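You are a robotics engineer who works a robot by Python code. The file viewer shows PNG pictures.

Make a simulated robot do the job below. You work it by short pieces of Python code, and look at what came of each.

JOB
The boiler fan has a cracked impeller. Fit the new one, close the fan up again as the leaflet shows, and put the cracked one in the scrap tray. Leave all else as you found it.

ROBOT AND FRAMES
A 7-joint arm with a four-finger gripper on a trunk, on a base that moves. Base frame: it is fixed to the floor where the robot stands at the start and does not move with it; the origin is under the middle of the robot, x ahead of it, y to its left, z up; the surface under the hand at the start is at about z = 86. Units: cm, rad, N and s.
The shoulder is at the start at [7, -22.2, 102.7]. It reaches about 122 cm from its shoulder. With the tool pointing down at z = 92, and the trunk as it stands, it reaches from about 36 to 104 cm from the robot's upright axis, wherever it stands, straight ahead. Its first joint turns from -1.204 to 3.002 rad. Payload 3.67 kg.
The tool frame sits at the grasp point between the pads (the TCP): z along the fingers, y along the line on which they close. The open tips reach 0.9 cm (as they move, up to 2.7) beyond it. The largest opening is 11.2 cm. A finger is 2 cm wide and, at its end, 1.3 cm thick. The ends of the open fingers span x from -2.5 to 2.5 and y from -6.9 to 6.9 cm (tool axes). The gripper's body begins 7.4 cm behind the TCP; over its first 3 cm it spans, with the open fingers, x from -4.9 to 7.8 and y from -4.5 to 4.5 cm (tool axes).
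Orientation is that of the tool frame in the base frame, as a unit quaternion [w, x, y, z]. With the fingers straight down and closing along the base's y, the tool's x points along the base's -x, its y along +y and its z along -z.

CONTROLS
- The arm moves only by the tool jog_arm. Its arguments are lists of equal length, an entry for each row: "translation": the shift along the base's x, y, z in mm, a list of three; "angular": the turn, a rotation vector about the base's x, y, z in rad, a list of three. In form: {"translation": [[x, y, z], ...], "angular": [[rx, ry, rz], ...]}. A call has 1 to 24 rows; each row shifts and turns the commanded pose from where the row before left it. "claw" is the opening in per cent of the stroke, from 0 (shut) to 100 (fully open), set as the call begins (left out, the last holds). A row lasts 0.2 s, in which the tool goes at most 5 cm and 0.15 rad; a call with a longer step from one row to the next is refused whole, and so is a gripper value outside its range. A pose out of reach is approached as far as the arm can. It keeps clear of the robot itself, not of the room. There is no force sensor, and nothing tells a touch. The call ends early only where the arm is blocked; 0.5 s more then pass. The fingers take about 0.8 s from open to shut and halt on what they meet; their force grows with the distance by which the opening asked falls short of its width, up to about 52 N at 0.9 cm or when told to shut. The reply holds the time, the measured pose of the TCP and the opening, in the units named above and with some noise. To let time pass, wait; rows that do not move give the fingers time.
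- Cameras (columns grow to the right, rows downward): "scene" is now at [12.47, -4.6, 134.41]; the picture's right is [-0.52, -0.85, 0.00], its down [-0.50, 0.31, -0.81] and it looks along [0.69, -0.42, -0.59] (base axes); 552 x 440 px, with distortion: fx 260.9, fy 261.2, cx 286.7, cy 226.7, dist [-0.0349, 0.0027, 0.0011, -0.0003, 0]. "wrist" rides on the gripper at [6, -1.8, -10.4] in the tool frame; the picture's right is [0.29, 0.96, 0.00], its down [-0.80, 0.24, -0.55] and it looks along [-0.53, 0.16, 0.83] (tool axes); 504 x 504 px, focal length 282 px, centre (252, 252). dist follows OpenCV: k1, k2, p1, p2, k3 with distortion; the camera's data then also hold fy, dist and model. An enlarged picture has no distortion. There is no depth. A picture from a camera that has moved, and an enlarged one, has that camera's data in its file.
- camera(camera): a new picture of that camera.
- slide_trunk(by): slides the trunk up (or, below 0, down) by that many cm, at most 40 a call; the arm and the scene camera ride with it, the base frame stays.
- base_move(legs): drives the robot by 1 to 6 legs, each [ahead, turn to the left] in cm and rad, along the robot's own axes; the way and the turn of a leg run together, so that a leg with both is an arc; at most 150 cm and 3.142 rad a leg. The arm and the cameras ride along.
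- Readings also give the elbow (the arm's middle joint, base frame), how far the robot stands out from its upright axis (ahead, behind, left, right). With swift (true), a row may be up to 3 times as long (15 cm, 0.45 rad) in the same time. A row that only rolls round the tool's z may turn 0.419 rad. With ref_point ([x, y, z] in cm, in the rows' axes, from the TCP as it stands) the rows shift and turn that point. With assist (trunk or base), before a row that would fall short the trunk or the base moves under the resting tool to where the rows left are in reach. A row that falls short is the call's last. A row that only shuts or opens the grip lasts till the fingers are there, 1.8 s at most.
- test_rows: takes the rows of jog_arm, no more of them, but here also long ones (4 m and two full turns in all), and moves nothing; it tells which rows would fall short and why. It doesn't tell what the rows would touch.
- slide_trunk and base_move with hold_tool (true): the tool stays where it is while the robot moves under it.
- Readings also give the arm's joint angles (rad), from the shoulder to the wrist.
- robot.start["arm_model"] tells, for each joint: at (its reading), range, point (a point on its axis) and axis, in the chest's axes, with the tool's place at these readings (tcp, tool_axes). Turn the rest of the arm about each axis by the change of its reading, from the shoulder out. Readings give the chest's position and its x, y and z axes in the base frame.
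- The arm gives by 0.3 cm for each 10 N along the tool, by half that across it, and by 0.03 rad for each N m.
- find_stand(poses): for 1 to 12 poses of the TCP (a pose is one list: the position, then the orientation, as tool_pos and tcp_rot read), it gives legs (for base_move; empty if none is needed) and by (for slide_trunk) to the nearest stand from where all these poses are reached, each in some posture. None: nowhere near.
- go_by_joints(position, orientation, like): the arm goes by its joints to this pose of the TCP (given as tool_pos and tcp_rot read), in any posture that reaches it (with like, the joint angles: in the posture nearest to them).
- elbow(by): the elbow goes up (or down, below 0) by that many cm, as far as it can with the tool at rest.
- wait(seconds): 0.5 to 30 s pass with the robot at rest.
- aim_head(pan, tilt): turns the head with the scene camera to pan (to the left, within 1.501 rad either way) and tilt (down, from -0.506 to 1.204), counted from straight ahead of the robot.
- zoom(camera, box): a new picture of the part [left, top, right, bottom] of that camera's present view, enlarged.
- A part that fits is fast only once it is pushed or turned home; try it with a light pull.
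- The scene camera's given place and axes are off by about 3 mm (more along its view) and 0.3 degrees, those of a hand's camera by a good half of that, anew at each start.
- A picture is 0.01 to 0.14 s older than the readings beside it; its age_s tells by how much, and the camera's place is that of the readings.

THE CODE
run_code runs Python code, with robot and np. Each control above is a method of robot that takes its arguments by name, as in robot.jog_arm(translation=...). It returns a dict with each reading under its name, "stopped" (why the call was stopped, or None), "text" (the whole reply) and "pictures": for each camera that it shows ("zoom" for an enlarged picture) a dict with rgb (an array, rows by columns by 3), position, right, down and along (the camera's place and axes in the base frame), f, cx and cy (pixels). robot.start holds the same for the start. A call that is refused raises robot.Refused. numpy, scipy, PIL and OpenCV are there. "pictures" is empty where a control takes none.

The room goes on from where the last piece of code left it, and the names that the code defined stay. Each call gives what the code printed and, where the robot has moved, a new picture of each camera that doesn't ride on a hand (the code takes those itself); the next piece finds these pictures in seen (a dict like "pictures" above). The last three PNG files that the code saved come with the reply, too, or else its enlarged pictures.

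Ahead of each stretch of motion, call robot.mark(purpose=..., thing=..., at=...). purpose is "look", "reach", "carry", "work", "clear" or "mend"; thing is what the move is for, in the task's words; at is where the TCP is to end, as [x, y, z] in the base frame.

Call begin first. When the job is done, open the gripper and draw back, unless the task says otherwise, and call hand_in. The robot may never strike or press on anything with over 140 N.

Request:
begin()

```text
The code runs in /workdir/runs/start0.
t: 0.0
tool_pos: [62.0, 14.15, 120.07]
tcp_rot: [0.0, 0.0, 1.0, -0.001]
opening: 11.2
joint angles: [2.864, -0.119, 0.616, 1.543, -0.066, -1.304, 0.641]
elbow: [23.69, -14.01, 151.39]
trunk travel left (down, up): [-47.5, 36.5]
robot x, y, heading: [0.08, -0.09, -0.004]
stands out: [68.2, 28.0, 30.0, 30.0]
chest position: [-0.06, 0.0, 102.68]
chest axes: [[1.0, 0.0, -0.0001], [0.0, 1.0, 0.0001], [0.0001, -0.0001, 1.0]]
head pan, tilt: [-0.552, 0.63]
at 0 s; pictures: scene
```

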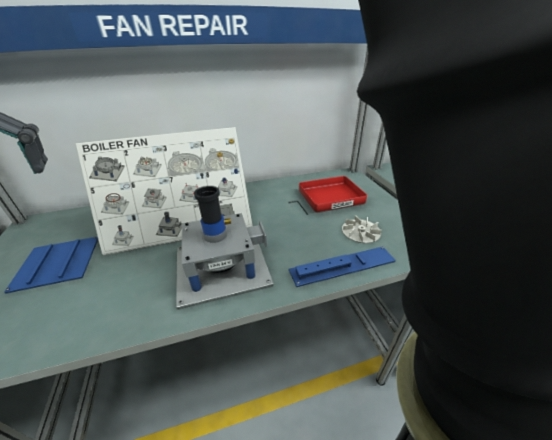

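```python
print(robot.start.keys())
print(robot.start['arm_model'])
from PIL import Image
def sv(p,name): Image.fromarray(p['rgb']).save(name)
r=robot.zoom(camera='scene',box=[70,120,255,260]); sv(r['pictures']['zoom'],'a.png'); print(r['pictures']['zoom']['rgb'].shape)
r=robot.zoom(camera='scene',box=[160,175,290,315]); sv(r['pictures']['zoom'],'b.png')
r=robot.zoom(camera='scene',box=[275,165,405,295]); sv(r['pictures']['zoom'],'c.png')
print(r['text'])
```

```text
dict_keys(['stopped', 'text', 't', 'tool_pos', 'tcp_rot', 'opening', 'joint angles', 'elbow', 'trunk travel left (down, up)', 'robot x, y, heading', 'stands out', 'chest position', 'chest axes', 'head pan, tilt', 'pictures', 'arm_model'])
{'at': [2.86426, -0.11921, 0.6154, 1.54322, -0.0672, -1.30428, 0.64019], 'range': [[-1.15192, 2.96706], [-0.40143, 2.56563], [-2.56563, 2.56563], [0.03491, 2.51327], [-2.86234, 2.86234], [-2.00713, 2.00713], [-3.00197, 3.00197]], 'point': [[6.99, -13.61, 0.01], [6.99, -22.14, 0.01], [11.23, -20.28, 14.91], [23.92, -13.85, 48.61], [36.72, -4.62, 48.09], [61.98, 14.18, 39.5], [61.98, 14.18, 34.0]], 'axis': [[0.0, -1.0, 0.0001], [0.9618, 0.0, -0.2737], [0.2718, 0.119, 0.955], [-0.5818, 0.8108, 0.0645], [0.7738, 0.5762, -0.2632], [0.5973, -0.802, 0.0002], [0.0003, -0.0001, -1.0]], 'slides': [False, False, False, False, False, False, False], 'tcp': [61.98, 14.18, 17.35], 'tool_axes': [[-1.0, 0.0, -0.0003], [0.0, 1.0, -0.0001], [0.0003, -0.0001, -1.0]]}
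(443, 552, 3)
3.38 times; it has an f, cx and cy of its own
at 0 s; pictures: a.png, b.png, c.png
```

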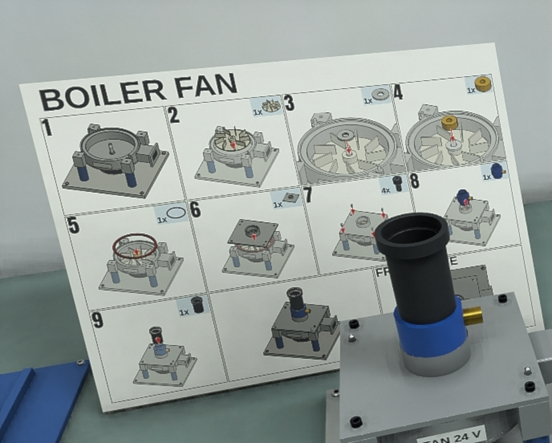

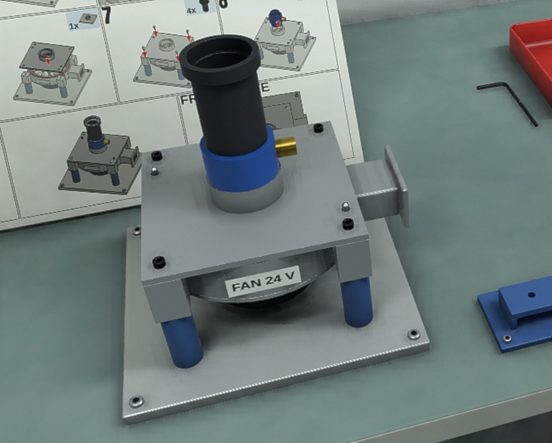

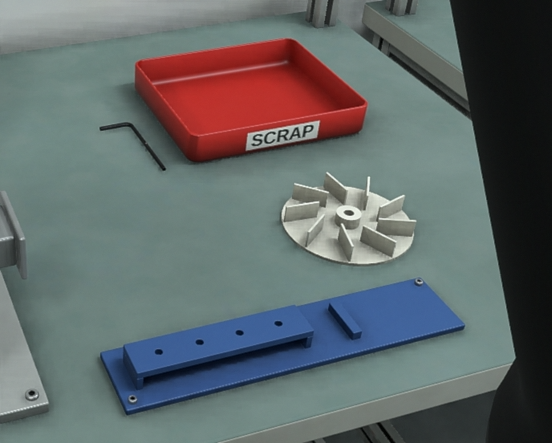

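```python
r=robot.zoom(camera='scene',box=[78,140,168,212]); sv(r['pictures']['zoom'],'a.png'); print(r['text'])
r=robot.zoom(camera='scene',box=[155,132,245,204]); sv(r['pictures']['zoom'],'b.png')
r=robot.zoom(camera='scene',box=[88,185,178,257]); sv(r['pictures']['zoom'],'c.png')
```

```text
5.82 times; it has an f, cx and cy of its own
at 0 s; pictures: a.png, b.png, c.png
```

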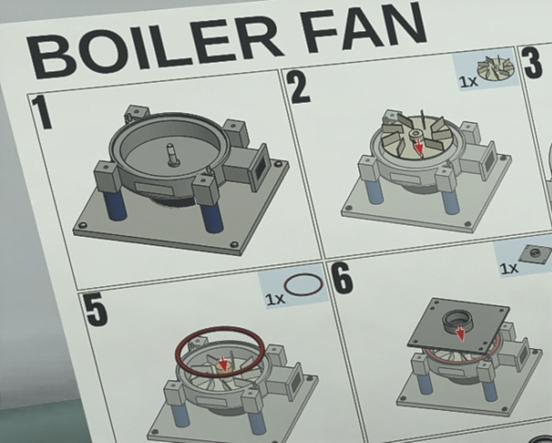

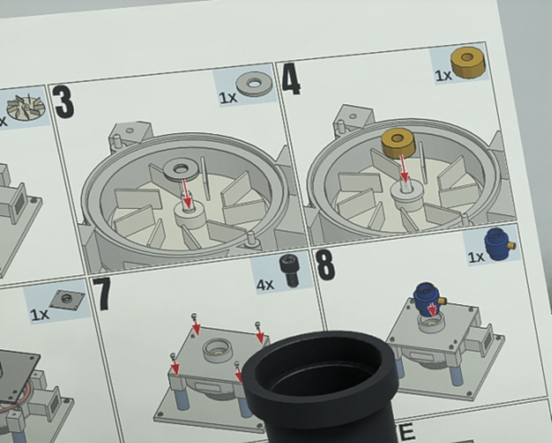

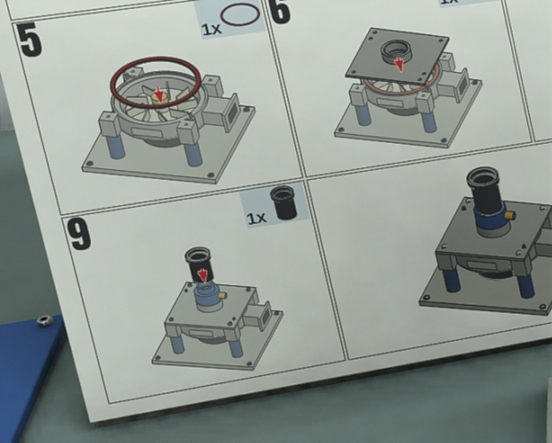

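```python
r=robot.zoom(camera='scene',box=[165,165,255,237]); sv(r['pictures']['zoom'],'a.png'); print(r['text'])
r=robot.zoom(camera='scene',box=[172,200,272,280]); sv(r['pictures']['zoom'],'b.png')
r=robot.zoom(camera='scene',box=[0,205,120,301]); sv(r['pictures']['zoom'],'c.png')
```

```text
6.05 times; it has an f, cx and cy of its own
at 0 s; pictures: a.png, b.png, c.png
```

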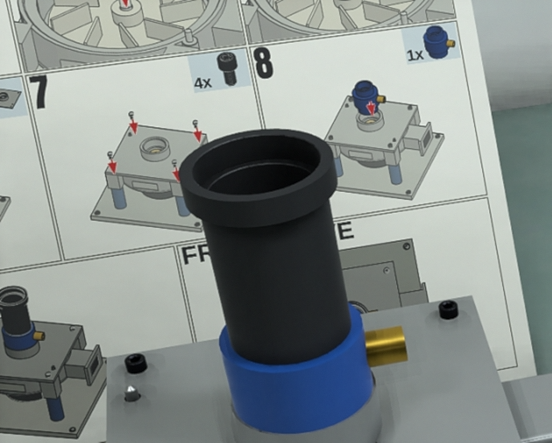

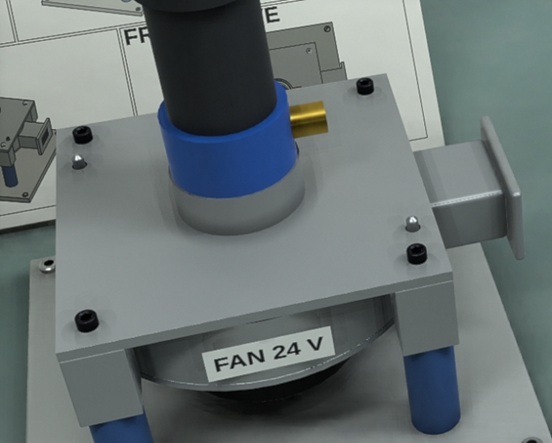

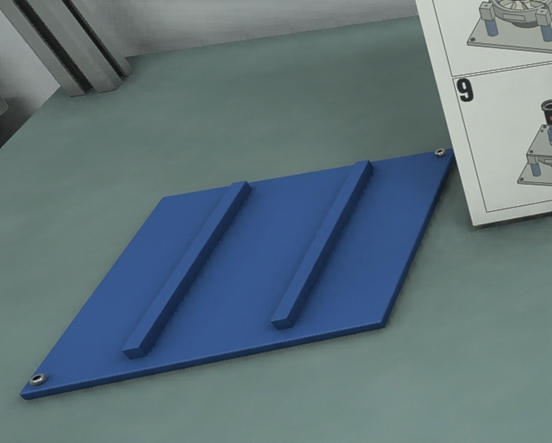

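```python
import cv2
from scipy.spatial.transform import Rotation as R
r=robot.camera(camera='wrist'); W0=r['pictures']['wrist']; sv(W0,'a.png')
print({k:v for k,v in W0.items() if k!='rgb'})
r=robot.camera(camera='scene'); S0=r['pictures']['scene']
print({k:v for k,v in S0.items() if k!='rgb'})
r=robot.zoom(camera='scene',box=[160,175,290,315]);print({k:v for k,v in r['pictures']['zoom'].items() if k!='rgb'})
```

```text
{'position': array([ 56.05,  12.43, 130.35]), 'right': array([-2.893e-01,  9.572e-01, -7.000e-04]), 'down': array([0.7974, 0.2414, 0.5529]), 'along': array([ 0.5295,  0.1593, -0.8332]), 'f': 282.1, 'cx': 252.0, 'cy': 252.0, 'age_s': 0.091}
{'position': array([ 12.47,  -4.6 , 134.41]), 'right': array([-0.5237, -0.8519,  0.    ]), 'down': array([-0.5015,  0.3083, -0.8084]), 'along': array([ 0.6887, -0.4233, -0.5887]), 'f': 260.9, 'cx': 286.7, 'cy': 226.7, 'fy': 261.2, 'dist': array([-0.0349,  0.0027,  0.0011, -0.0003,  0.    ]), 'model': 'radial', 'age_s': 0.11}
{'position': array([ 12.47,  -4.6 , 134.41]), 'right': array([-0.5237, -0.8519,  0.    ]), 'down': array([-0.5015,  0.3083, -0.8084]), 'along': array([ 0.6887, -0.4233, -0.5887]), 'f': 817.2, 'cx': 471.3, 'cy': 163.7, 'age_s': 0.11}
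at 0 s; pictures: a.png
```

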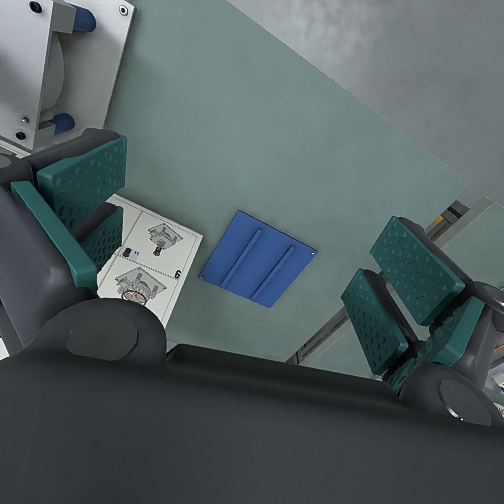

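```python
def ray(p,u,v):
    fy=p.get('fy',p['f'])
    if 'dist' in p:
        K=np.array([[p['f'],0,p['cx']],[0,fy,p['cy']],[0,0,1]])
        x,y=cv2.undistortPoints(np.array([[[u,v]]],float),K,np.array(p['dist']))[0,0]
    else: x=(u-p['cx'])/p['f']; y=(v-p['cy'])/fy
    d=np.array(p['along'])+x*np.array(p['right'])+y*np.array(p['down'])
    return np.array(p['position'],float), d/np.linalg.norm(d)
def onz(p,u,v,z):
    o,d=ray(p,u,v); return o+d*(z-o[2])/d[2]
def proj(p,X):
    X=np.atleast_2d(X)-p['position']
    x=X@p['right']/(X@p['along']); y=X@p['down']/(X@p['along'])
    if 'dist' in p:
        k1,k2,p1,p2,k3=p['dist']; r2=x*x+y*y; s=1+k1*r2+k2*r2*r2
        x,y=x*s+2*p1*x*y+p2*(r2+2*x*x), y*s+p1*(r2+2*y*y)+2*p2*x*y
    return np.c_[p['cx']+p['f']*x,p['cy']+p.get('fy',p['f'])*y]
def tri(*obs):
    A=np.zeros((3,3));b=np.zeros(3);rs=[]
    for p,u,v in obs:
        o,d=ray(p,u,v);M=np.eye(3)-np.outer(d,d);A+=M;b+=M@o;rs.append((o,M))
    X=np.linalg.solve(A,b)
    return X,[round(float(np.linalg.norm(M@(X-o))),3) for o,M in rs]
def Z(cam,box,name=None):
    p=robot.zoom(camera=cam,box=[float(b) for b in box])['pictures']['zoom']
    if name: sv(p,name)
    return p
np.set_printoptions(precision=3,suppress=True)
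Wa=Z('wrist',[0,0,160,160],'a.png')
Wb=Z('wrist',[190,190,330,330],'b.png')
Sa=Z('scene',[170,200,290,310],'c.png')
```

```text
at 0 s; pictures: a.png, b.png, c.png
```

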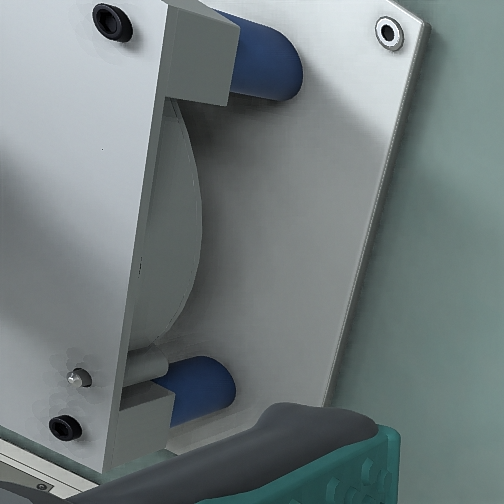

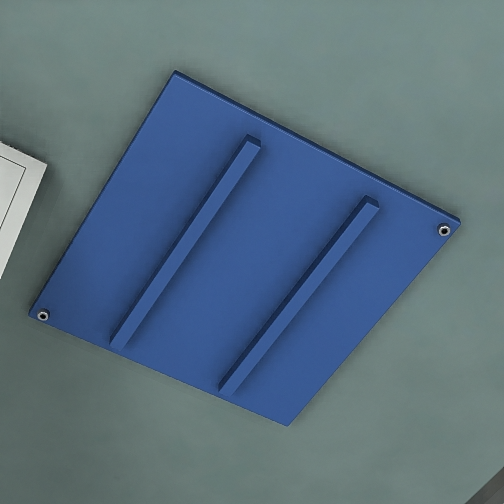

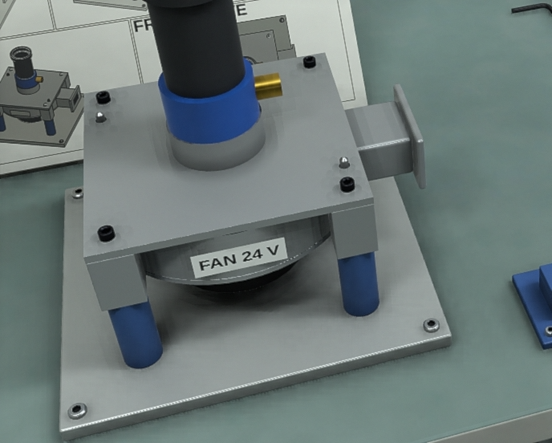

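```python
Sl=Z('scene',[0,205,120,301])
print('screwFL',tri((Wa,111,20),(Sa,106,231)))
print('screwBL',tri((Wa,63,427),(Sa,102,95)))
print('dowel',tri((Wa,72,379),(Sa,100,114)))
print('boltFL',tri((Wa,388,32),(Sa,77,409)))
print('plate bolt',tri((Wb,444,230),(Sl,38,378)))
print('plate bolt2',tri((Wb,42,316),(Sl,440,152)))
print('rail',tri((Wb,372,204),(Sl,134,349)),tri((Wb,254,143),(Sl,282,319)),tri((Wb,228,394),(Sl,241,182)),tri((Wb,118,350),(Sl,363,162)))
```

```text
screwFL (array([57.584, -7.754, 97.015]), [0.213, 0.213])
screwBL (array([ 69.951, -10.697,  97.076]), [0.267, 0.267])
dowel (array([ 68.146, -10.135,  97.037]), [0.212, 0.212])
boltFL (array([55.397, -3.569, 87.724]), [0.186, 0.186])
plate bolt (array([80.194, 31.048, 87.985]), [0.223, 0.223])
plate bolt2 (array([91.899, 12.736, 87.674]), [0.306, 0.306])
rail (array([79.661, 26.887, 88.268]), [0.262, 0.262]) (array([78.163, 20.275, 88.199]), [0.311, 0.311]) (array([93.71 , 23.586, 88.457]), [0.45, 0.45]) (array([92.802, 17.091, 87.979]), [0.389, 0.389])
at 0 s; pictures: 017_zoom.png
```

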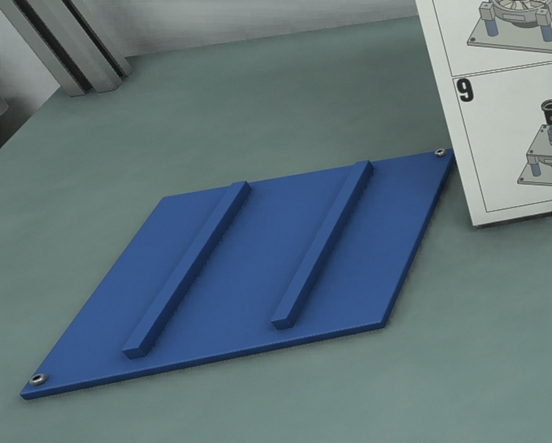

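```python
for n,(u,v) in dict(FL=(106,231),BL=(102,95),BR=(309,60),FR=(348,183),dL=(100,114),dR=(344,158)).items(): print(n,onz(Sa,u,v,97.0))
for n,(u,v) in dict(bFL=(77,409),bFR=(432,324),bBL=(78,191)).items(): print(n,onz(Sa,u,v,87.6))
Sr=Z('scene',[275,165,405,295])
for n,(u,v,z) in dict(imp=(348,213,88.5),h1=(159,352,89),h2=(199,342,89),h3=(239,333,89),h4=(278,324,89),rib1=(334,303,88),rib2=(355,334,88),b1=(133,399,87.2),b2=(419,282,87.2),k0=(100,128,86.6),k1=(130,124,86.6),k2=(165,169,86.6),t1=(137,62,89.5),t2=(290,39,89.5),t3=(367,103,89.5),t4=(193,137,89.5),i1=(281,215,86.6),i2=(416,232,86.6)).items(): print(n,onz(Sr,u,v,z))
for n,(u,v) in dict(e1=(0,388),e2=(400,277),l1=(103,255),back1=(20,222),back2=(350,172)).items(): print(n,onz(S0,u,v,86.4))
Sp=Z('scene',[175,180,250,255],'a.png')
Sk=Z('scene',[275,180,335,230],'b.png')
Sq=Z('scene',[283,240,400,295],'c.png')
```

```text
FL [57.803 -7.934 97.   ]
BL [ 70.413 -10.928  97.   ]
BR [ 67.356 -23.403  97.   ]
FR [ 54.719 -20.373  97.   ]
dL [ 68.463 -10.314  97.   ]
dR [ 56.859 -21.105  97.   ]
bFL [55.634 -3.729 87.6  ]
bFR [ 50.891 -23.151  87.6  ]
bBL [74.271 -8.179 87.6  ]
imp [ 54.122 -56.481  88.5  ]
h1 [ 48.458 -32.197  89.   ]
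h2 [ 47.766 -35.252  89.   ]
h3 [ 46.974 -38.321  89.   ]
h4 [ 46.202 -41.399  89.   ]
rib1 [ 46.462 -47.519  88.   ]
rib2 [ 43.095 -46.406  88.   ]
b1 [ 47.067 -29.091  87.2  ]
b2 [ 45.284 -56.     87.2  ]
k0 [ 80.668 -47.274  86.6  ]
k1 [ 79.7   -50.434  86.6  ]
k2 [ 70.635 -48.569  86.6  ]
t1 [ 86.643 -55.885  89.5  ]
t2 [ 82.17  -74.618  89.5  ]
t3 [ 66.298 -71.001  89.5  ]
t4 [ 70.317 -51.522  89.5  ]
i1 [ 58.829 -53.183  86.6  ]
i2 [ 50.58  -61.722  86.6  ]
e1 [54.287 28.293 86.4  ]
e2 [ 35.805 -52.033  86.4  ]
l1 [83.97  11.029 86.4  ]
back1 [117.562  35.047  86.4  ]
back2 [ 88.925 -84.398  86.4  ]
at 0 s; pictures: a.png, b.png, c.png
```

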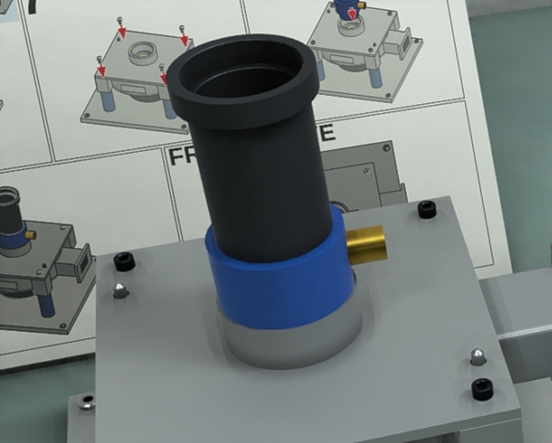

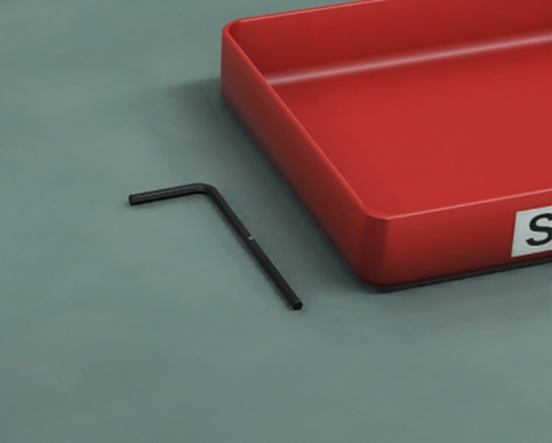

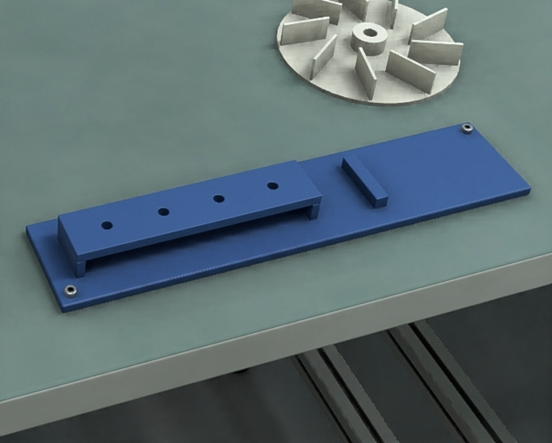

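```python
Fa=Z('wrist',[0,110,200,310],'a.png')
Fb=Z('wrist',[320,200,504,400],'b.png')
Fc=Z('scene',[0,100,90,180],'c.png')
```

```text
at 0 s; pictures: a.png, b.png, c.png
```

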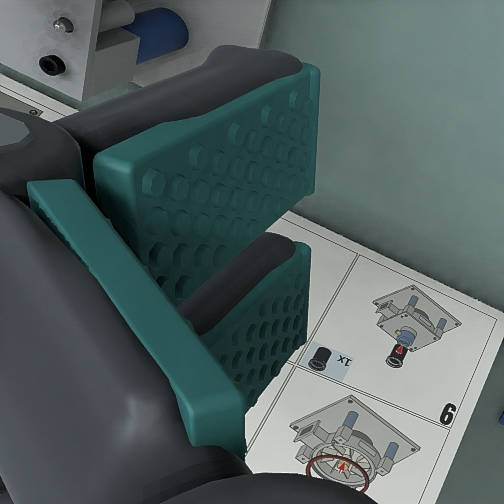

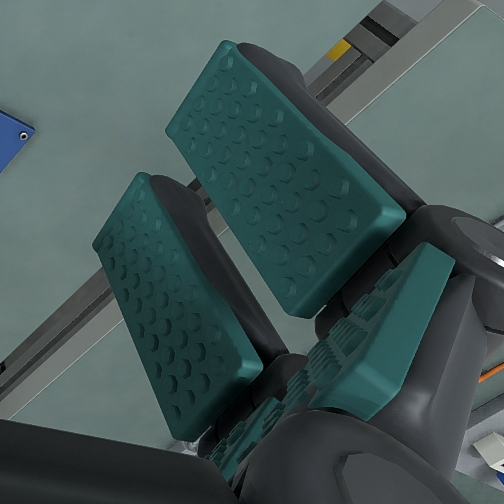

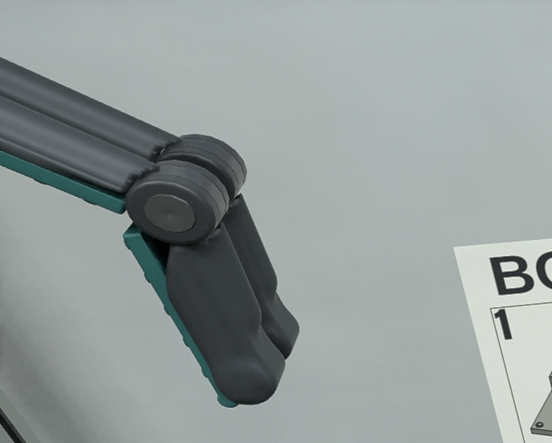

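```python
def Rq(q): return R.from_quat([q[1],q[2],q[3],q[0]])
def qq(Rm):
    q=Rm.as_quat(); return [q[3],q[0],q[1],q[2]]
st=robot.start
P0=np.array(st['tool_pos']);R0=Rq(st['tcp_rot'])
def ontool(p,u,v,P,Rm,ax,val):
    o,d=ray(p,u,v); o=Rm.inv().apply(o-P); d=Rm.inv().apply(d)
    return o+d*(val-o[ax])/d[ax]
for uv in [(222,42),(165,131),(298,318),(385,230),(138,174),(93,245),(178,441),(243,379)]: print('R',uv,ontool(Fb,*uv,P0,R0,1,5.6))
for uv in [(319,68),(314,192),(132,168),(310,245),(305,345)]: print('L',uv,ontool(Fa,*uv,P0,R0,1,-5.6))
print(R0.inv().apply(W0['position']-P0),R0.inv().apply(W0['right']),R0.inv().apply(W0['down']),R0.inv().apply(W0['along']))
# pipe
for z in [104,105,106,107,108,109,110,111]:
    a=onz(Sp,167,85,z);b=onz(Sp,319,57,z);print(z,(a+b)/2,np.linalg.norm(a-b))
```

```text
R (222, 42) [2.487 5.6   0.64 ]
R (165, 131) [0.584 5.6   0.643]
R (298, 318) [ 0.781  5.6   -3.992]
R (385, 230) [ 2.396  5.6   -4.045]
R (138, 174) [-0.442  5.6    0.629]
R (93, 245) [-2.344  5.6    0.617]
R (178, 441) [-2.14   5.6   -3.914]
R (243, 379) [-0.479  5.6   -4.008]
L (319, 68) [ 2.405 -5.6    0.997]
L (314, 192) [ 0.36  -5.6    1.071]
L (132, 168) [ 2.485 -5.6   -3.752]
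L (310, 245) [-0.611 -5.6    1.017]
L (305, 345) [-2.761 -5.6    1.035]
[  5.95   -1.741 -10.277] [ 0.289  0.957 -0.001] [-0.797  0.24  -0.553] [-0.529  0.161  0.833]
104 [ 70.513 -17.471 104.   ] 6.178439335396698
105 [ 68.604 -17.048 105.   ] 5.9752680320294935
106 [ 66.695 -16.624 106.   ] 5.772096728662287
107 [ 64.787 -16.201 107.   ] 5.568925425295083
108 [ 62.878 -15.778 108.   ] 5.3657541219278775
109 [ 60.969 -15.355 109.   ] 5.162582818560671
110 [ 59.061 -14.931 110.   ] 4.959411515193469
111 [ 57.152 -14.508 111.   ] 4.756240211826266
at 0 s; pictures: none, as the robot has not moved
```

```python
import time
for i in range(4):
    r=robot.camera(camera='wrist'); p=r['pictures']['wrist']; print(r.keys(),p['position'],p['right'],p['along'])
print(r['text'])
La=Z('wrist',[90,185,220,345],'a.png')
Lb=Z('scene',[78,180,178,260],'b.png')
help(robot.jog_arm)
```

```text
dict_keys(['stopped', 'text', 'taken', 'pictures']) [ 56.05  12.43 130.35] [-0.289  0.957 -0.001] [ 0.529  0.159 -0.833]
dict_keys(['stopped', 'text', 'taken', 'pictures']) [ 56.05  12.43 130.35] [-0.289  0.957 -0.001] [ 0.529  0.159 -0.833]
dict_keys(['stopped', 'text', 'taken', 'pictures']) [ 56.05  12.43 130.35] [-0.289  0.957 -0.001] [ 0.529  0.159 -0.833]
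dict_keys(['stopped', 'text', 'taken', 'pictures']) [ 56.05  12.43 130.35] [-0.289  0.957 -0.001] [ 0.529  0.159 -0.833]
taken
Help on function call in module __main__:

call(**given)
at 0 s; pictures: a.png, b.png
```

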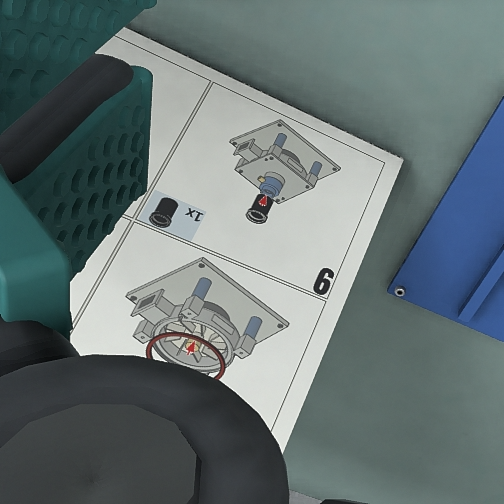

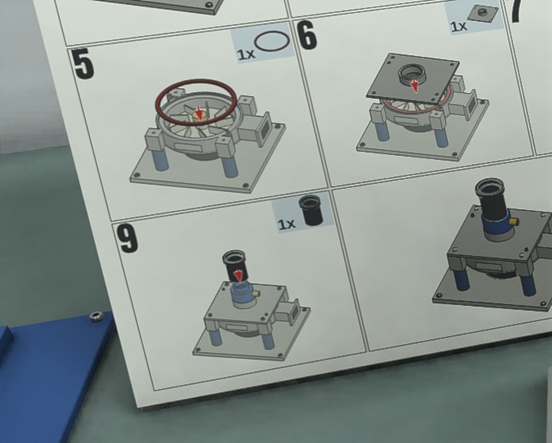

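```python
pts=[tri((La,403,158),(Lb,137,407)),tri((La,384,163),(Lb,154,390)),tri((La,323,300),(Lb,113,222)),tri((La,212,83),(Lb,368,351)),tri((La,134,220),(Lb,331,188)),tri((La,191,347),(Lb,200,114))]
for p in pts: print(p)
X=np.array([p[0] for p in pts]);c=X.mean(0);n=np.linalg.svd(X-c)[2][2];print(c,n)
for uv in [(76,143),(236,126),(103,254),(250,205)]:
    o,d=ray(S0,*uv); print(uv,o+d*((c-o)@n)/(d@n))
```

```text
(array([82.531, 11.1  , 87.49 ]), [0.289, 0.289])
(array([82.877, 10.175, 87.937]), [0.282, 0.282])
(array([87.077,  9.087, 95.364]), [0.261, 0.261])
(array([80.889,  0.555, 87.648]), [0.3, 0.3])
(array([85.114, -0.464, 95.085]), [0.353, 0.353])
(array([88.421,  3.871, 99.202]), [0.32, 0.32])
[84.485  5.721 92.121] [ 0.846 -0.153 -0.51 ]
(76, 143) [ 97.47    7.362 113.172]
(236, 126) [ 89.812 -34.122 112.872]
(103, 254) [82.644 10.625 87.6  ]
(250, 205) [ 77.775 -31.317  92.064]
at 0 s; pictures: none, as the robot has not moved
```

```python
from scipy.spatial.transform import Slerp
RD=Rq([0,0,1,0])
def yawR(deg): return R.from_euler('z',deg,degrees=True)*RD
class St: pass
G=St(); G.P=P0.copy(); G.R=R0; G.last=st; G.log=[]
def yawof(Rm):
    x=Rm.apply([-1,0,0]); return np.degrees(np.arctan2(x[1],x[0]))
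def report(r):
    G.last=r; P=np.array(r['tool_pos']); Rm=Rq(r['tcp_rot'])
    print('t',r['t'],'P',P,'dP',P-G.P,'dR',(Rm*G.R.inv()).as_rotvec(),'yaw %.1f'%yawof(Rm),'open',r['opening'],'j',r['joint angles'],'STOP: %s'%r['stopped'] if r['stopped'] else '')
    G.log.append(r['text'])
def rows_from(poses):
    T=[];A=[];P=G.P;Rm=G.R
    for p,q in poses:
        T.append([float(v) for v in (np.array(p)-P)*10]);A.append([float(v) for v in (q*Rm.inv()).as_rotvec()]);P=np.array(p);Rm=q
    return T,A
def send(poses,claw=None,quiet=False,**kw):
    for i in range(0,len(poses),24):
        ch=poses[i:i+24];T,A=rows_from(ch)
        a=dict(translation=T,angular=A,**kw)
        if claw is not None: a['claw']=float(claw)
        r=robot.jog_arm(**a)
        G.P=np.array(ch[-1][0],float);G.R=ch[-1][1];G.last=r
        if r['stopped'] or not quiet: report(r)
        if r['stopped']: print(r['text']); break
    return r
def path(wps,v=4.0,w=0.14,blend=2.0):
    """wps: list of (pos, rot or None); rounded corners, eased ends"""
    Ps=[G.P.copy()];Rs=[G.R]
    for p,q in wps: Ps.append(np.array(p,float));Rs.append(q if q is not None else Rs[-1])
    d=[max(np.linalg.norm(Ps[i+1]-Ps[i])/v,(Rs[i+1]*Rs[i].inv()).magnitude()/w,1e-6) for i in range(len(wps))]
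    s=np.r_[0,np.cumsum(d)];L=s[-1]
    n=int(np.ceil(L+(1 if L>1.5 else 0)))
    wt=np.ones(n)
    if n>2: wt[0]=wt[-1]=0.5
    u=np.cumsum(wt)/wt.sum()*L; u[-1]=L
    sl=Slerp(s,R.concatenate(Rs));Pa=np.array(Ps)
    return [(np.array([np.interp(t,s,Pa[:,k]) for k in range(3)]),sl(min(t,L))) for t in u]
def go(*wps,claw=None,v=4.0,w=0.14,quiet=False): return send(path(wps,v,w),claw,quiet)
def grip(claw,n=1): return send([(G.P.copy(),G.R)]*n,claw)
def test(*wps):
    T,A=rows_from([(p,q) for p,q in wps]); r=robot.test_rows(translation=T,angular=A); print(r['text']); return r
def mark(p,t,at): robot.mark(purpose=p,thing=t,at=[float(v) for v in at])
def wrist(name=None):
    p=robot.camera(camera='wrist')['pictures']['wrist']
    if name: sv(p,name)
    return p
def ZW(X,half=40,name=None,cam='wrist'):
    p=robot.camera(camera=cam)['pictures'][cam]; u,v=proj(p,X)[0]; H,Wd=p['rgb'].shape[:2]
    u=min(max(u,half),Wd-half); v=min(max(v,half),H-half)
    q=Z(cam,[u-half,v-half,u+half,v+half],name); q['TP']=np.array(G.last['tool_pos']); q['TR']=Rq(G.last['tcp_rot']); q['CP']=G.P.copy(); q['CR']=G.R
    return q
C=np.array([62.5,-15.6])
test(([62.5,-15.6,115],yawR(76.5)),([62.5,-15.6,107],yawR(76.5)))
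mark('reach','intake pipe',[62.5,-15.6,115])
r=go(([62.5,-15.6,115],yawR(76.5)),claw=75)
print(r['text'],r['pictures'].keys())
W1=wrist('a.png')
```

```text
every row is in reach
t 2.7 P [ 62.37 -15.38 114.74] dP [-0.13  0.22 -0.26] dR [-0.002 -0.001  0.   ] yaw 76.5 open 8.41 j [2.751, 0.548, 0.716, 1.866, -0.677, -1.37, -0.559] 
t: 2.7
tool_pos: [62.37, -15.38, 114.74]
tcp_rot: [0.0, -0.619, 0.785, -0.001]
opening: 8.41
joint angles: [2.751, 0.548, 0.716, 1.866, -0.677, -1.37, -0.559]
elbow: [26.73, -47.0, 144.07]
joints allow a turn about the tool's z of: [3.84, -2.793]
trunk travel left (down, up): [-47.5, 36.5]
robot x, y, heading: [0.08, -0.09, -0.004]
stands out: [69.1, 28.0, 30.0, 56.7]
chest position: [-0.05, 0.01, 102.69]
chest axes: [[1.0, 0.0001, -0.0002], [-0.0001, 1.0, 0.0], [0.0002, 0.0, 1.0]]
head pan, tilt: [-0.552, 0.63] dict_keys([])
at 3 s; pictures: scene, a.png
```

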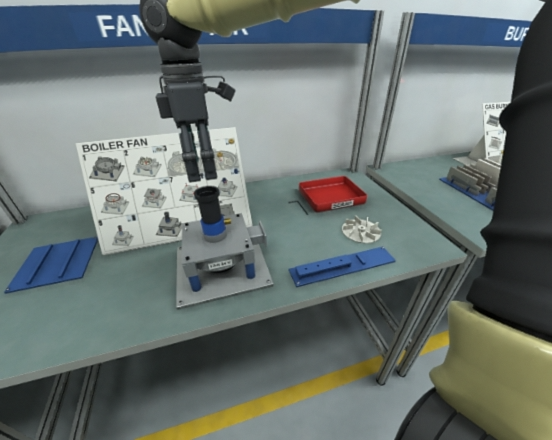

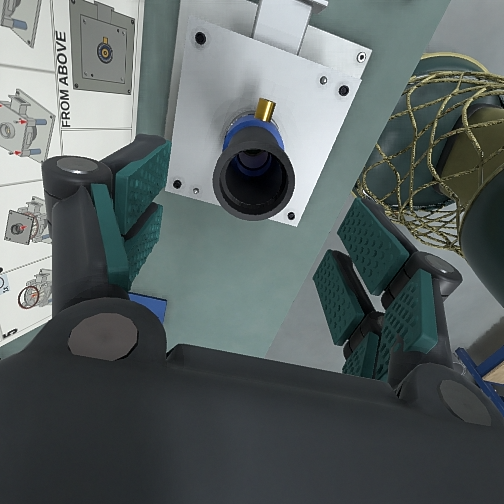

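```python
A1=Z('wrist',[55,0,155,130],'a.png')
A2=Z('wrist',[160,10,380,230],'b.png')
A3=Z('wrist',[195,90,325,220],'c.png')
print(W1['position'],W1['right'],W1['along'])
```

```text
[ 62.73 -21.65 125.09] [-0.998 -0.058  0.   ] [-0.032  0.552 -0.833]
at 3 s; pictures: a.png, b.png, c.png
```

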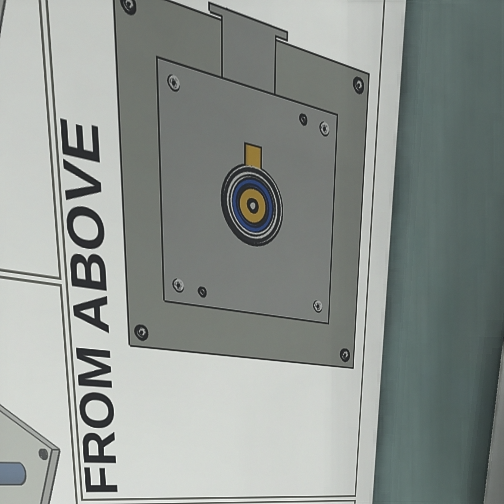

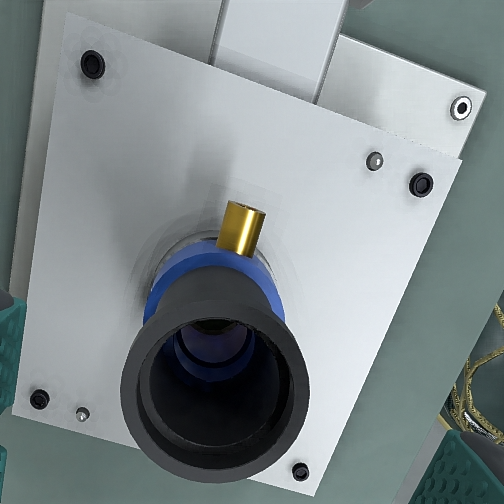

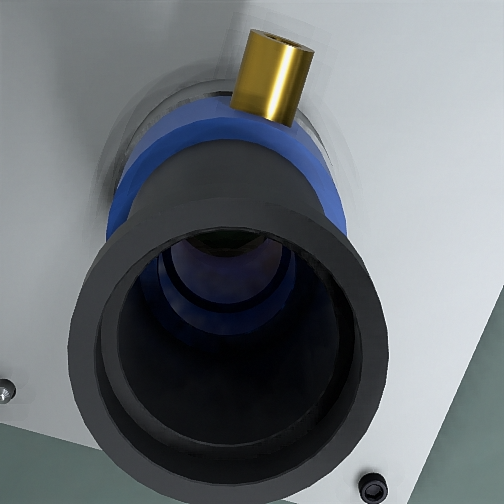

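```python
print('FL',tri((Wa,111,20),(A2,301,472)),'BL',tri((Wa,63,427),(A2,38,400)),'dL',tri((Wa,72,379),(A2,82,416)))
print('FR',tri((Sa,348,183),(A2,422,185)),'BR',tri((Sa,309,60),(A2,92,64)))
for z in (96.8,97.0):
  print([onz(A2,u,v,z) for u,v in [(301,472),(38,400),(92,64),(422,185)]])
B1=Z('wrist',[305,60,365,120],'a.png')
B2=Z('wrist',[170,10,230,70],'b.png')
B3=Z('wrist',[235,80,295,140],'c.png')
```

```text
FL (array([57.515, -7.804, 96.546]), [0.011, 0.011]) BL (array([ 70.007, -10.744,  96.564]), [0.0, 0.0]) dL (array([ 68.082, -10.124,  96.696]), [0.068, 0.068])
FR (array([ 54.644, -20.287,  97.08 ]), [0.055, 0.055]) BR (array([ 66.877, -23.198,  97.335]), [0.039, 0.039])
[array([57.55, -7.93, 96.8 ]), array([ 69.946, -10.834,  96.8  ]), array([ 66.969, -23.19 ,  96.8  ]), array([ 54.581, -20.221,  96.8  ])]
[array([57.587, -8.027, 97.   ]), array([ 69.895, -10.911,  97.   ]), array([ 66.939, -23.179,  97.   ]), array([ 54.639, -20.231,  97.   ])]
at 3 s; pictures: a.png, b.png, c.png
```

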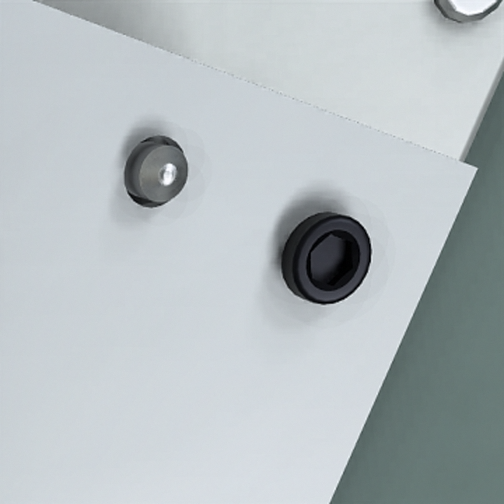

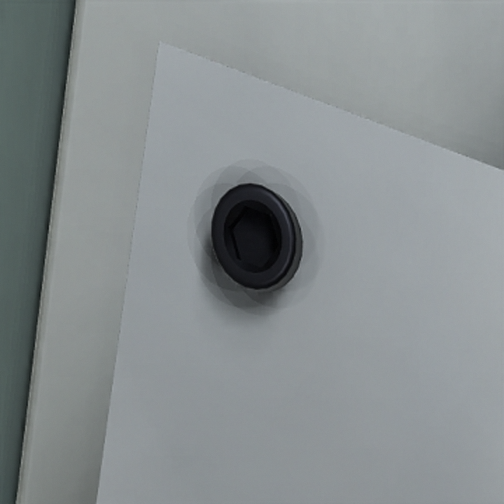

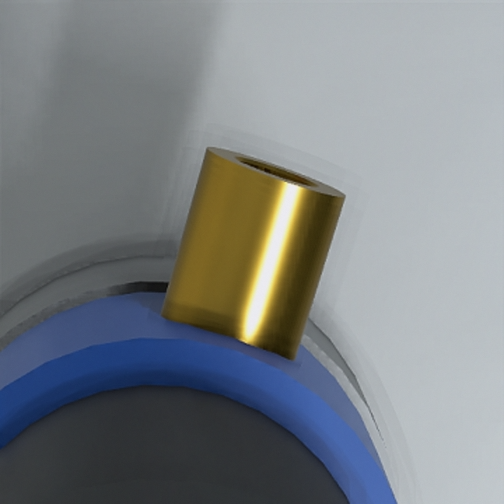

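```python
from scipy.optimize import least_squares
def circ(c,r,n=72):
    t=np.linspace(0,2*np.pi,n,endpoint=False); return np.c_[c[0]+r*np.cos(t),c[1]+r*np.sin(t),np.full(n,c[2])]
def over(p,sets,name,scale=2):
    im=cv2.resize(p['rgb'],None,fx=scale,fy=scale,interpolation=cv2.INTER_CUBIC)
    cols=[(255,0,0),(0,255,0),(255,255,0),(0,255,255),(255,0,255),(255,128,0)]
    for i,X in enumerate(sets):
        for u,v in proj(p,X):
            if abs(u)<5000 and abs(v)<5000: cv2.circle(im,(int(round((u+.5)*scale-.5)),int(round((v+.5)*scale-.5))),1,cols[i%6],-1)
    Image.fromarray(im).save(name)
def fitc(p,uv,z=None,r=None,z0=100):
    def f(x):
        zz=z if z is not None else x[2]; rr=r if r is not None else x[2]
        X=np.array([onz(p,u,v,zz) for u,v in uv]); return np.hypot(X[:,0]-x[0],X[:,1]-x[1])-rr
    m=np.mean([onz(p,u,v,z if z is not None else z0) for u,v in uv],0)
    s=least_squares(f,[m[0],m[1],1 if z is not None else z0]); return s.x,np.abs(s.fun).max()
rim=[(95,365),(112,290),(160,243),(228,227),(300,247),(345,295),(360,365),(335,440),(232,484),(130,440)]
for z in (107,107.5,108,108.5): print(z,fitc(A3,rim,z=z))
C=np.array([62.26,-15.5])
over(A3,[circ([*C,107.7],2.6),circ([*C,107.7],2.2),circ([*C,101],2.5)],'a.png')
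Cs=np.array([62.57,-15.66])
over(Sp,[circ([*Cs,108.2],2.65),circ([*Cs,107.2],2.65),circ([*Cs,101.4],2.5),circ([*Cs,98.4],2.5),circ([*Cs,96.5],2.55)],'b.png')
```

```text
107 (array([ 62.215, -15.073,   2.28 ]), np.float64(0.07931307958178113))
107.5 (array([ 62.229, -15.255,   2.217]), np.float64(0.07712089941473366))
108 (array([ 62.244, -15.437,   2.154]), np.float64(0.07492871922627131))
108.5 (array([ 62.258, -15.619,   2.091]), np.float64(0.07273653904971988))
at 3 s; pictures: a.png, b.png
```

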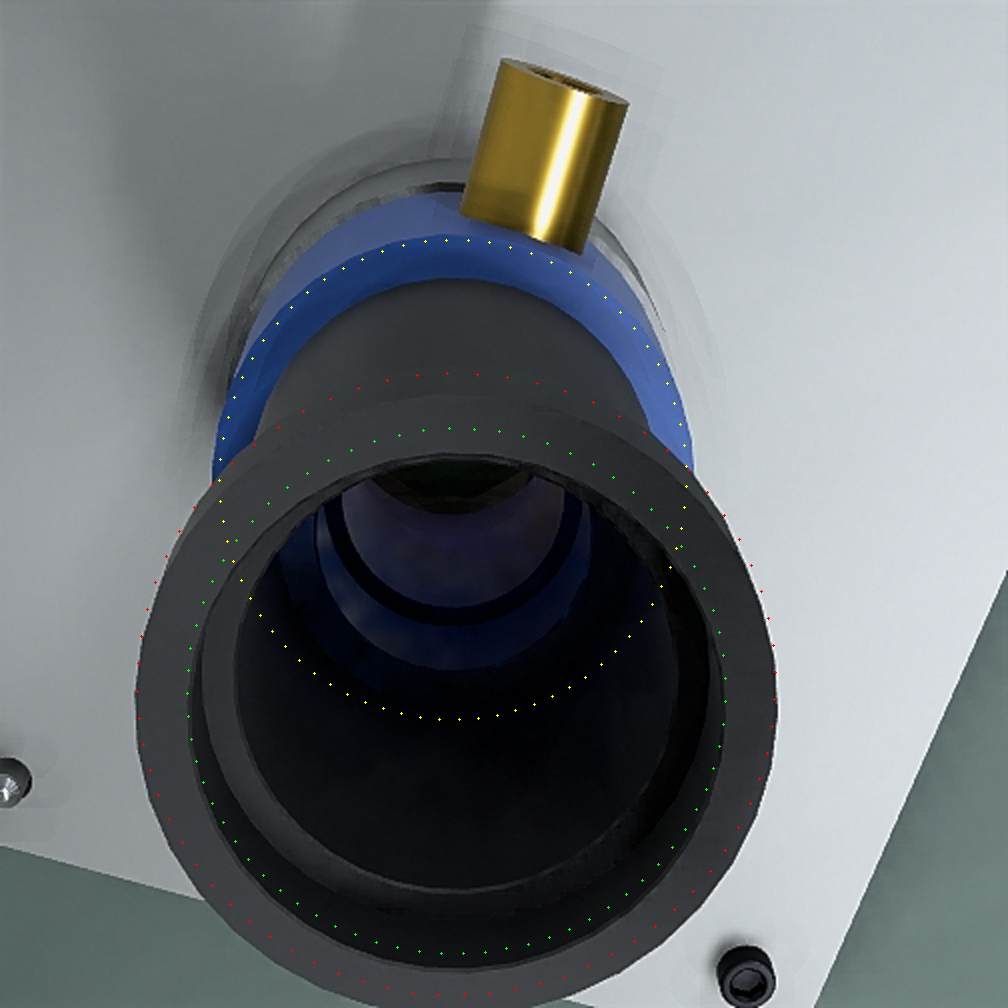

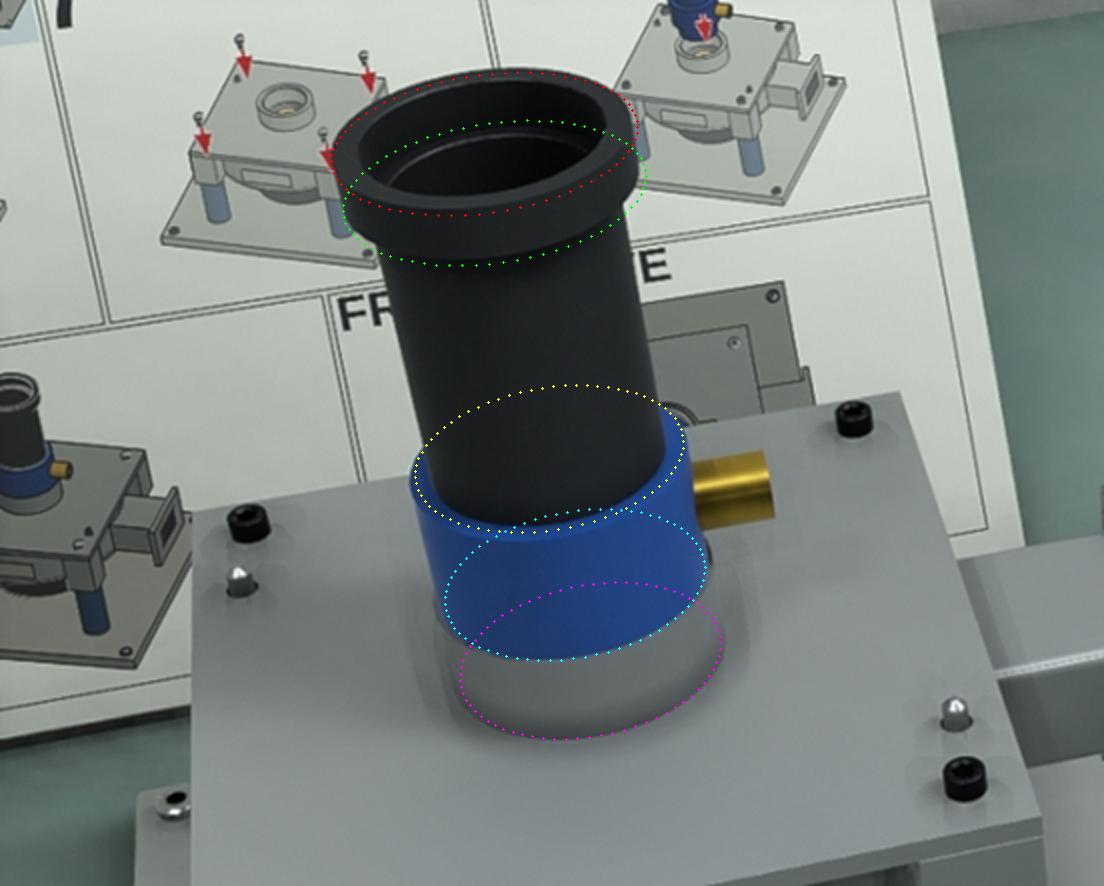

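```python
AM=st['arm_model']
def fk(q,r):
    Rm=R.identity();t=np.zeros(3)
    for i in range(7):
        Ri=R.from_rotvec(np.array(AM['axis'][i])*(q[i]-AM['at'][i]));p=np.array(AM['point'][i])
        t=t+Rm.apply(p-Ri.apply(p));Rm=Rm*Ri
    Cx=R.from_matrix(np.array(r['chest axes']).T)
    return np.array(r['chest position'])+Cx.apply(Rm.apply(AM['tcp'])+t), Cx*Rm*R.from_matrix(np.array(AM['tool_axes']).T)
print(fk(G.last['joint angles'],G.last)[0],fk(st['joint angles'],st)[0])
G.P=np.array(G.last['tool_pos'])
mark('reach','intake pipe',[62.26,-15.5,107.3])
r=go(([62.26,-15.5,107.3],None),v=3)
W2=wrist('a.png')
print(fk(G.last['joint angles'],G.last)[0])
```

```text
[ 62.323 -15.436 114.794] [ 61.904  14.228 120.031]
t 4.0 P [ 62.29 -15.63 107.37] dP [ 0.03 -0.13  0.07] dR [-0.003  0.    -0.001] yaw 76.4 open 8.41 j [2.702, 0.557, 0.675, 1.958, -0.742, -1.246, -0.517] 
[ 62.386 -15.618 107.354]
at 4 s; pictures: scene, a.png
```

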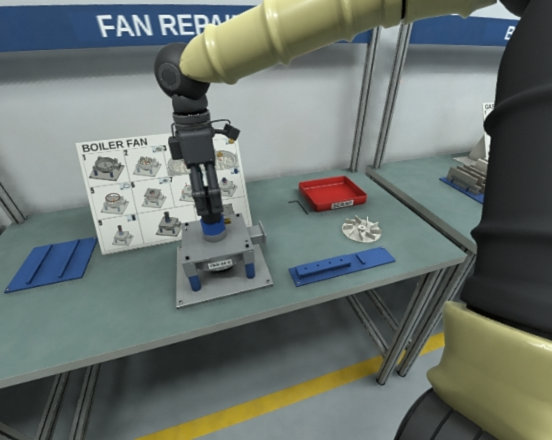

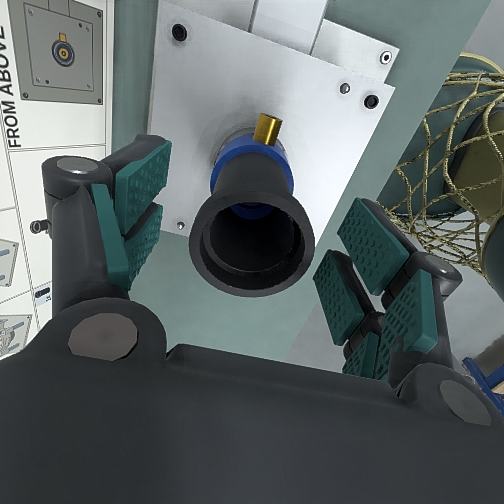

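```python
def camoff(W,P,Rm): return Rm.inv().apply(W['position']-P), R.from_matrix(Rm.inv().apply([W['right'],W['down'],W['along']]).T).as_rotvec()
print(camoff(W0,P0,R0))
print(camoff(W1,np.array([62.37,-15.38,114.74]),Rq([0.0,-0.619,0.785,-0.001])))
print(camoff(W2,np.array(G.last['tool_pos']),Rq(G.last['tcp_rot'])))
print(W1['position'],W2['position'],G.last['tool_pos'],G.last['tcp_rot'])
A4=Z('wrist',[180,160,325,305],'a.png')
A5=Z('wrist',[335,70,395,130],'b.png')
A6=Z('wrist',[150,5,210,65],'c.png')
```

```text
(array([  5.95 ,  -1.741, -10.277]), array([-0.504, -0.373,  1.239]))
(array([  6.026,  -1.829, -10.34 ]), array([-0.506, -0.374,  1.239]))
(array([  5.972,  -1.848, -10.293]), array([-0.505, -0.374,  1.24 ]))
[ 62.73 -21.65 125.09] [ 62.69 -21.84 117.68] [62.29, -15.63, 107.37] [-0.001, -0.619, 0.786, -0.001]
at 4 s; pictures: a.png, b.png, c.png
```

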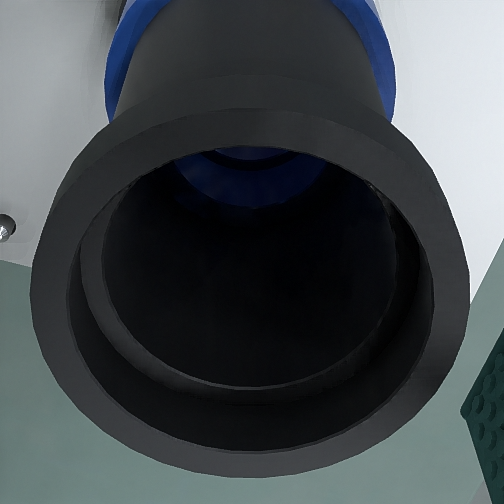

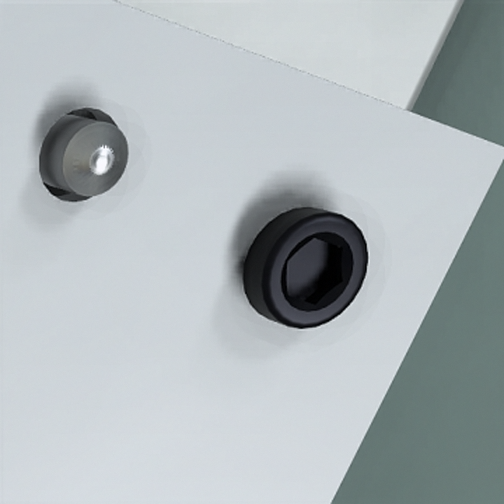

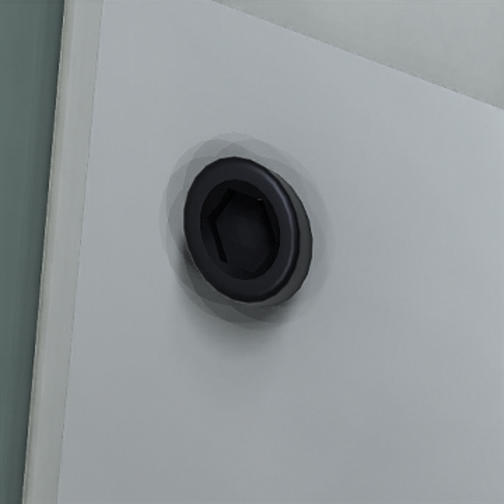

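```python
rim4=[(67,310),(84,235),(140,176),(250,147),(360,176),(415,235),(434,305),(400,390),(340,432),(250,451),(160,432),(100,390)]
for z in (107.8,108,108.2,108.4): print(z,fitc(A4,rim4,z=z),fitc(A3,rim,z=z))
print(tri((B1,332,261),(A5,315,272)),tri((B2,253,235),(A6,240,228)))
print(onz(A5,315,272,96.6),onz(B1,332,261,96.6),onz(A6,240,228,96.6),onz(B2,253,235,96.6))
CAMO=np.array([5.98,-1.81,-10.31]); CAMR=R.from_rotvec([-0.505,-0.374,1.239])
def tcp_from(W):
    Rc=R.from_matrix(np.array([W['right'],W['down'],W['along']]).T); Rt=Rc*CAMR.inv()
    return W['position']-Rt.apply(CAMO),Rt
for W in (W0,W1,W2):
    P,Rt=tcp_from(W); print(P,yawof(Rt),Rt.apply([0,0,1]))
```

```text
107.8 (array([ 62.319, -15.384,   2.189]), np.float64(0.03066767265208492)) (array([ 62.238, -15.364,   2.179]), np.float64(0.07580559130784703))
108 (array([ 62.327, -15.515,   2.145]), np.float64(0.030046869561028977)) (array([ 62.244, -15.437,   2.154]), np.float64(0.07492871922627131))
108.2 (array([ 62.334, -15.646,   2.101]), np.float64(0.02942606649445878)) (array([ 62.249, -15.51 ,   2.129]), np.float64(0.07405184716676994))
108.4 (array([ 62.342, -15.776,   2.056]), np.float64(0.02880526340256928)) (array([ 62.255, -15.582,   2.104]), np.float64(0.07317497505847426))
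(array([ 54.236, -20.158,  95.739]), [0.015, 0.015]) (array([ 66.774, -23.123,  98.107]), [0.008, 0.008])
[ 54.564 -20.239  96.6  ] [ 54.489 -20.188  96.6  ] [ 67.087 -23.231  96.6  ] [ 67.001 -23.197  96.6  ]
[ 62.018  14.222 120.03 ] 0.026817707387557628 [-0.001 -0.002 -1.   ]
[ 62.371 -15.425 114.772] 76.52300923411045 [ 0.001 -0.001 -1.   ]
[ 62.333 -15.632 107.352] 76.41121269845291 [-0.    -0.003 -1.   ]
at 4 s; pictures: none, as the robot has not moved
```

```python
G.P=np.array([62.3,-15.6,107.35])
mark('work','intake pipe',[62.3,-15.55,111.3])
r=send([(np.array([62.3,-15.55,107.35]),G.R)]+[(np.array([62.3,-15.55,107.35]),G.R)]*3,claw=36)
W3=wrist('a.png'); Ppipe=tcp_from(W3); print(Ppipe[0])
r=go(([62.3,-15.55,111.3],None),v=0.8)
W4=wrist('b.png')
Z('scene',[165,150,265,250],'c.png');
```

```text
t 5.3 P [ 62.29 -15.65 107.38] dP [-0.01 -0.1   0.03] dR [-0.001  0.002 -0.001] yaw 76.4 open 4.83 j [2.702, 0.557, 0.675, 1.958, -0.742, -1.246, -0.517] 
[ 62.331 -15.645 107.366]
t 7.0 P [ 62.43 -15.72 111.49] dP [ 0.13 -0.17  0.19] dR [-0.001  0.002 -0.001] yaw 76.4 open 4.83 j [2.735, 0.552, 0.691, 1.909, -0.702, -1.312, -0.545]
at 7 s; pictures: scene, a.png, b.png, c.png
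```

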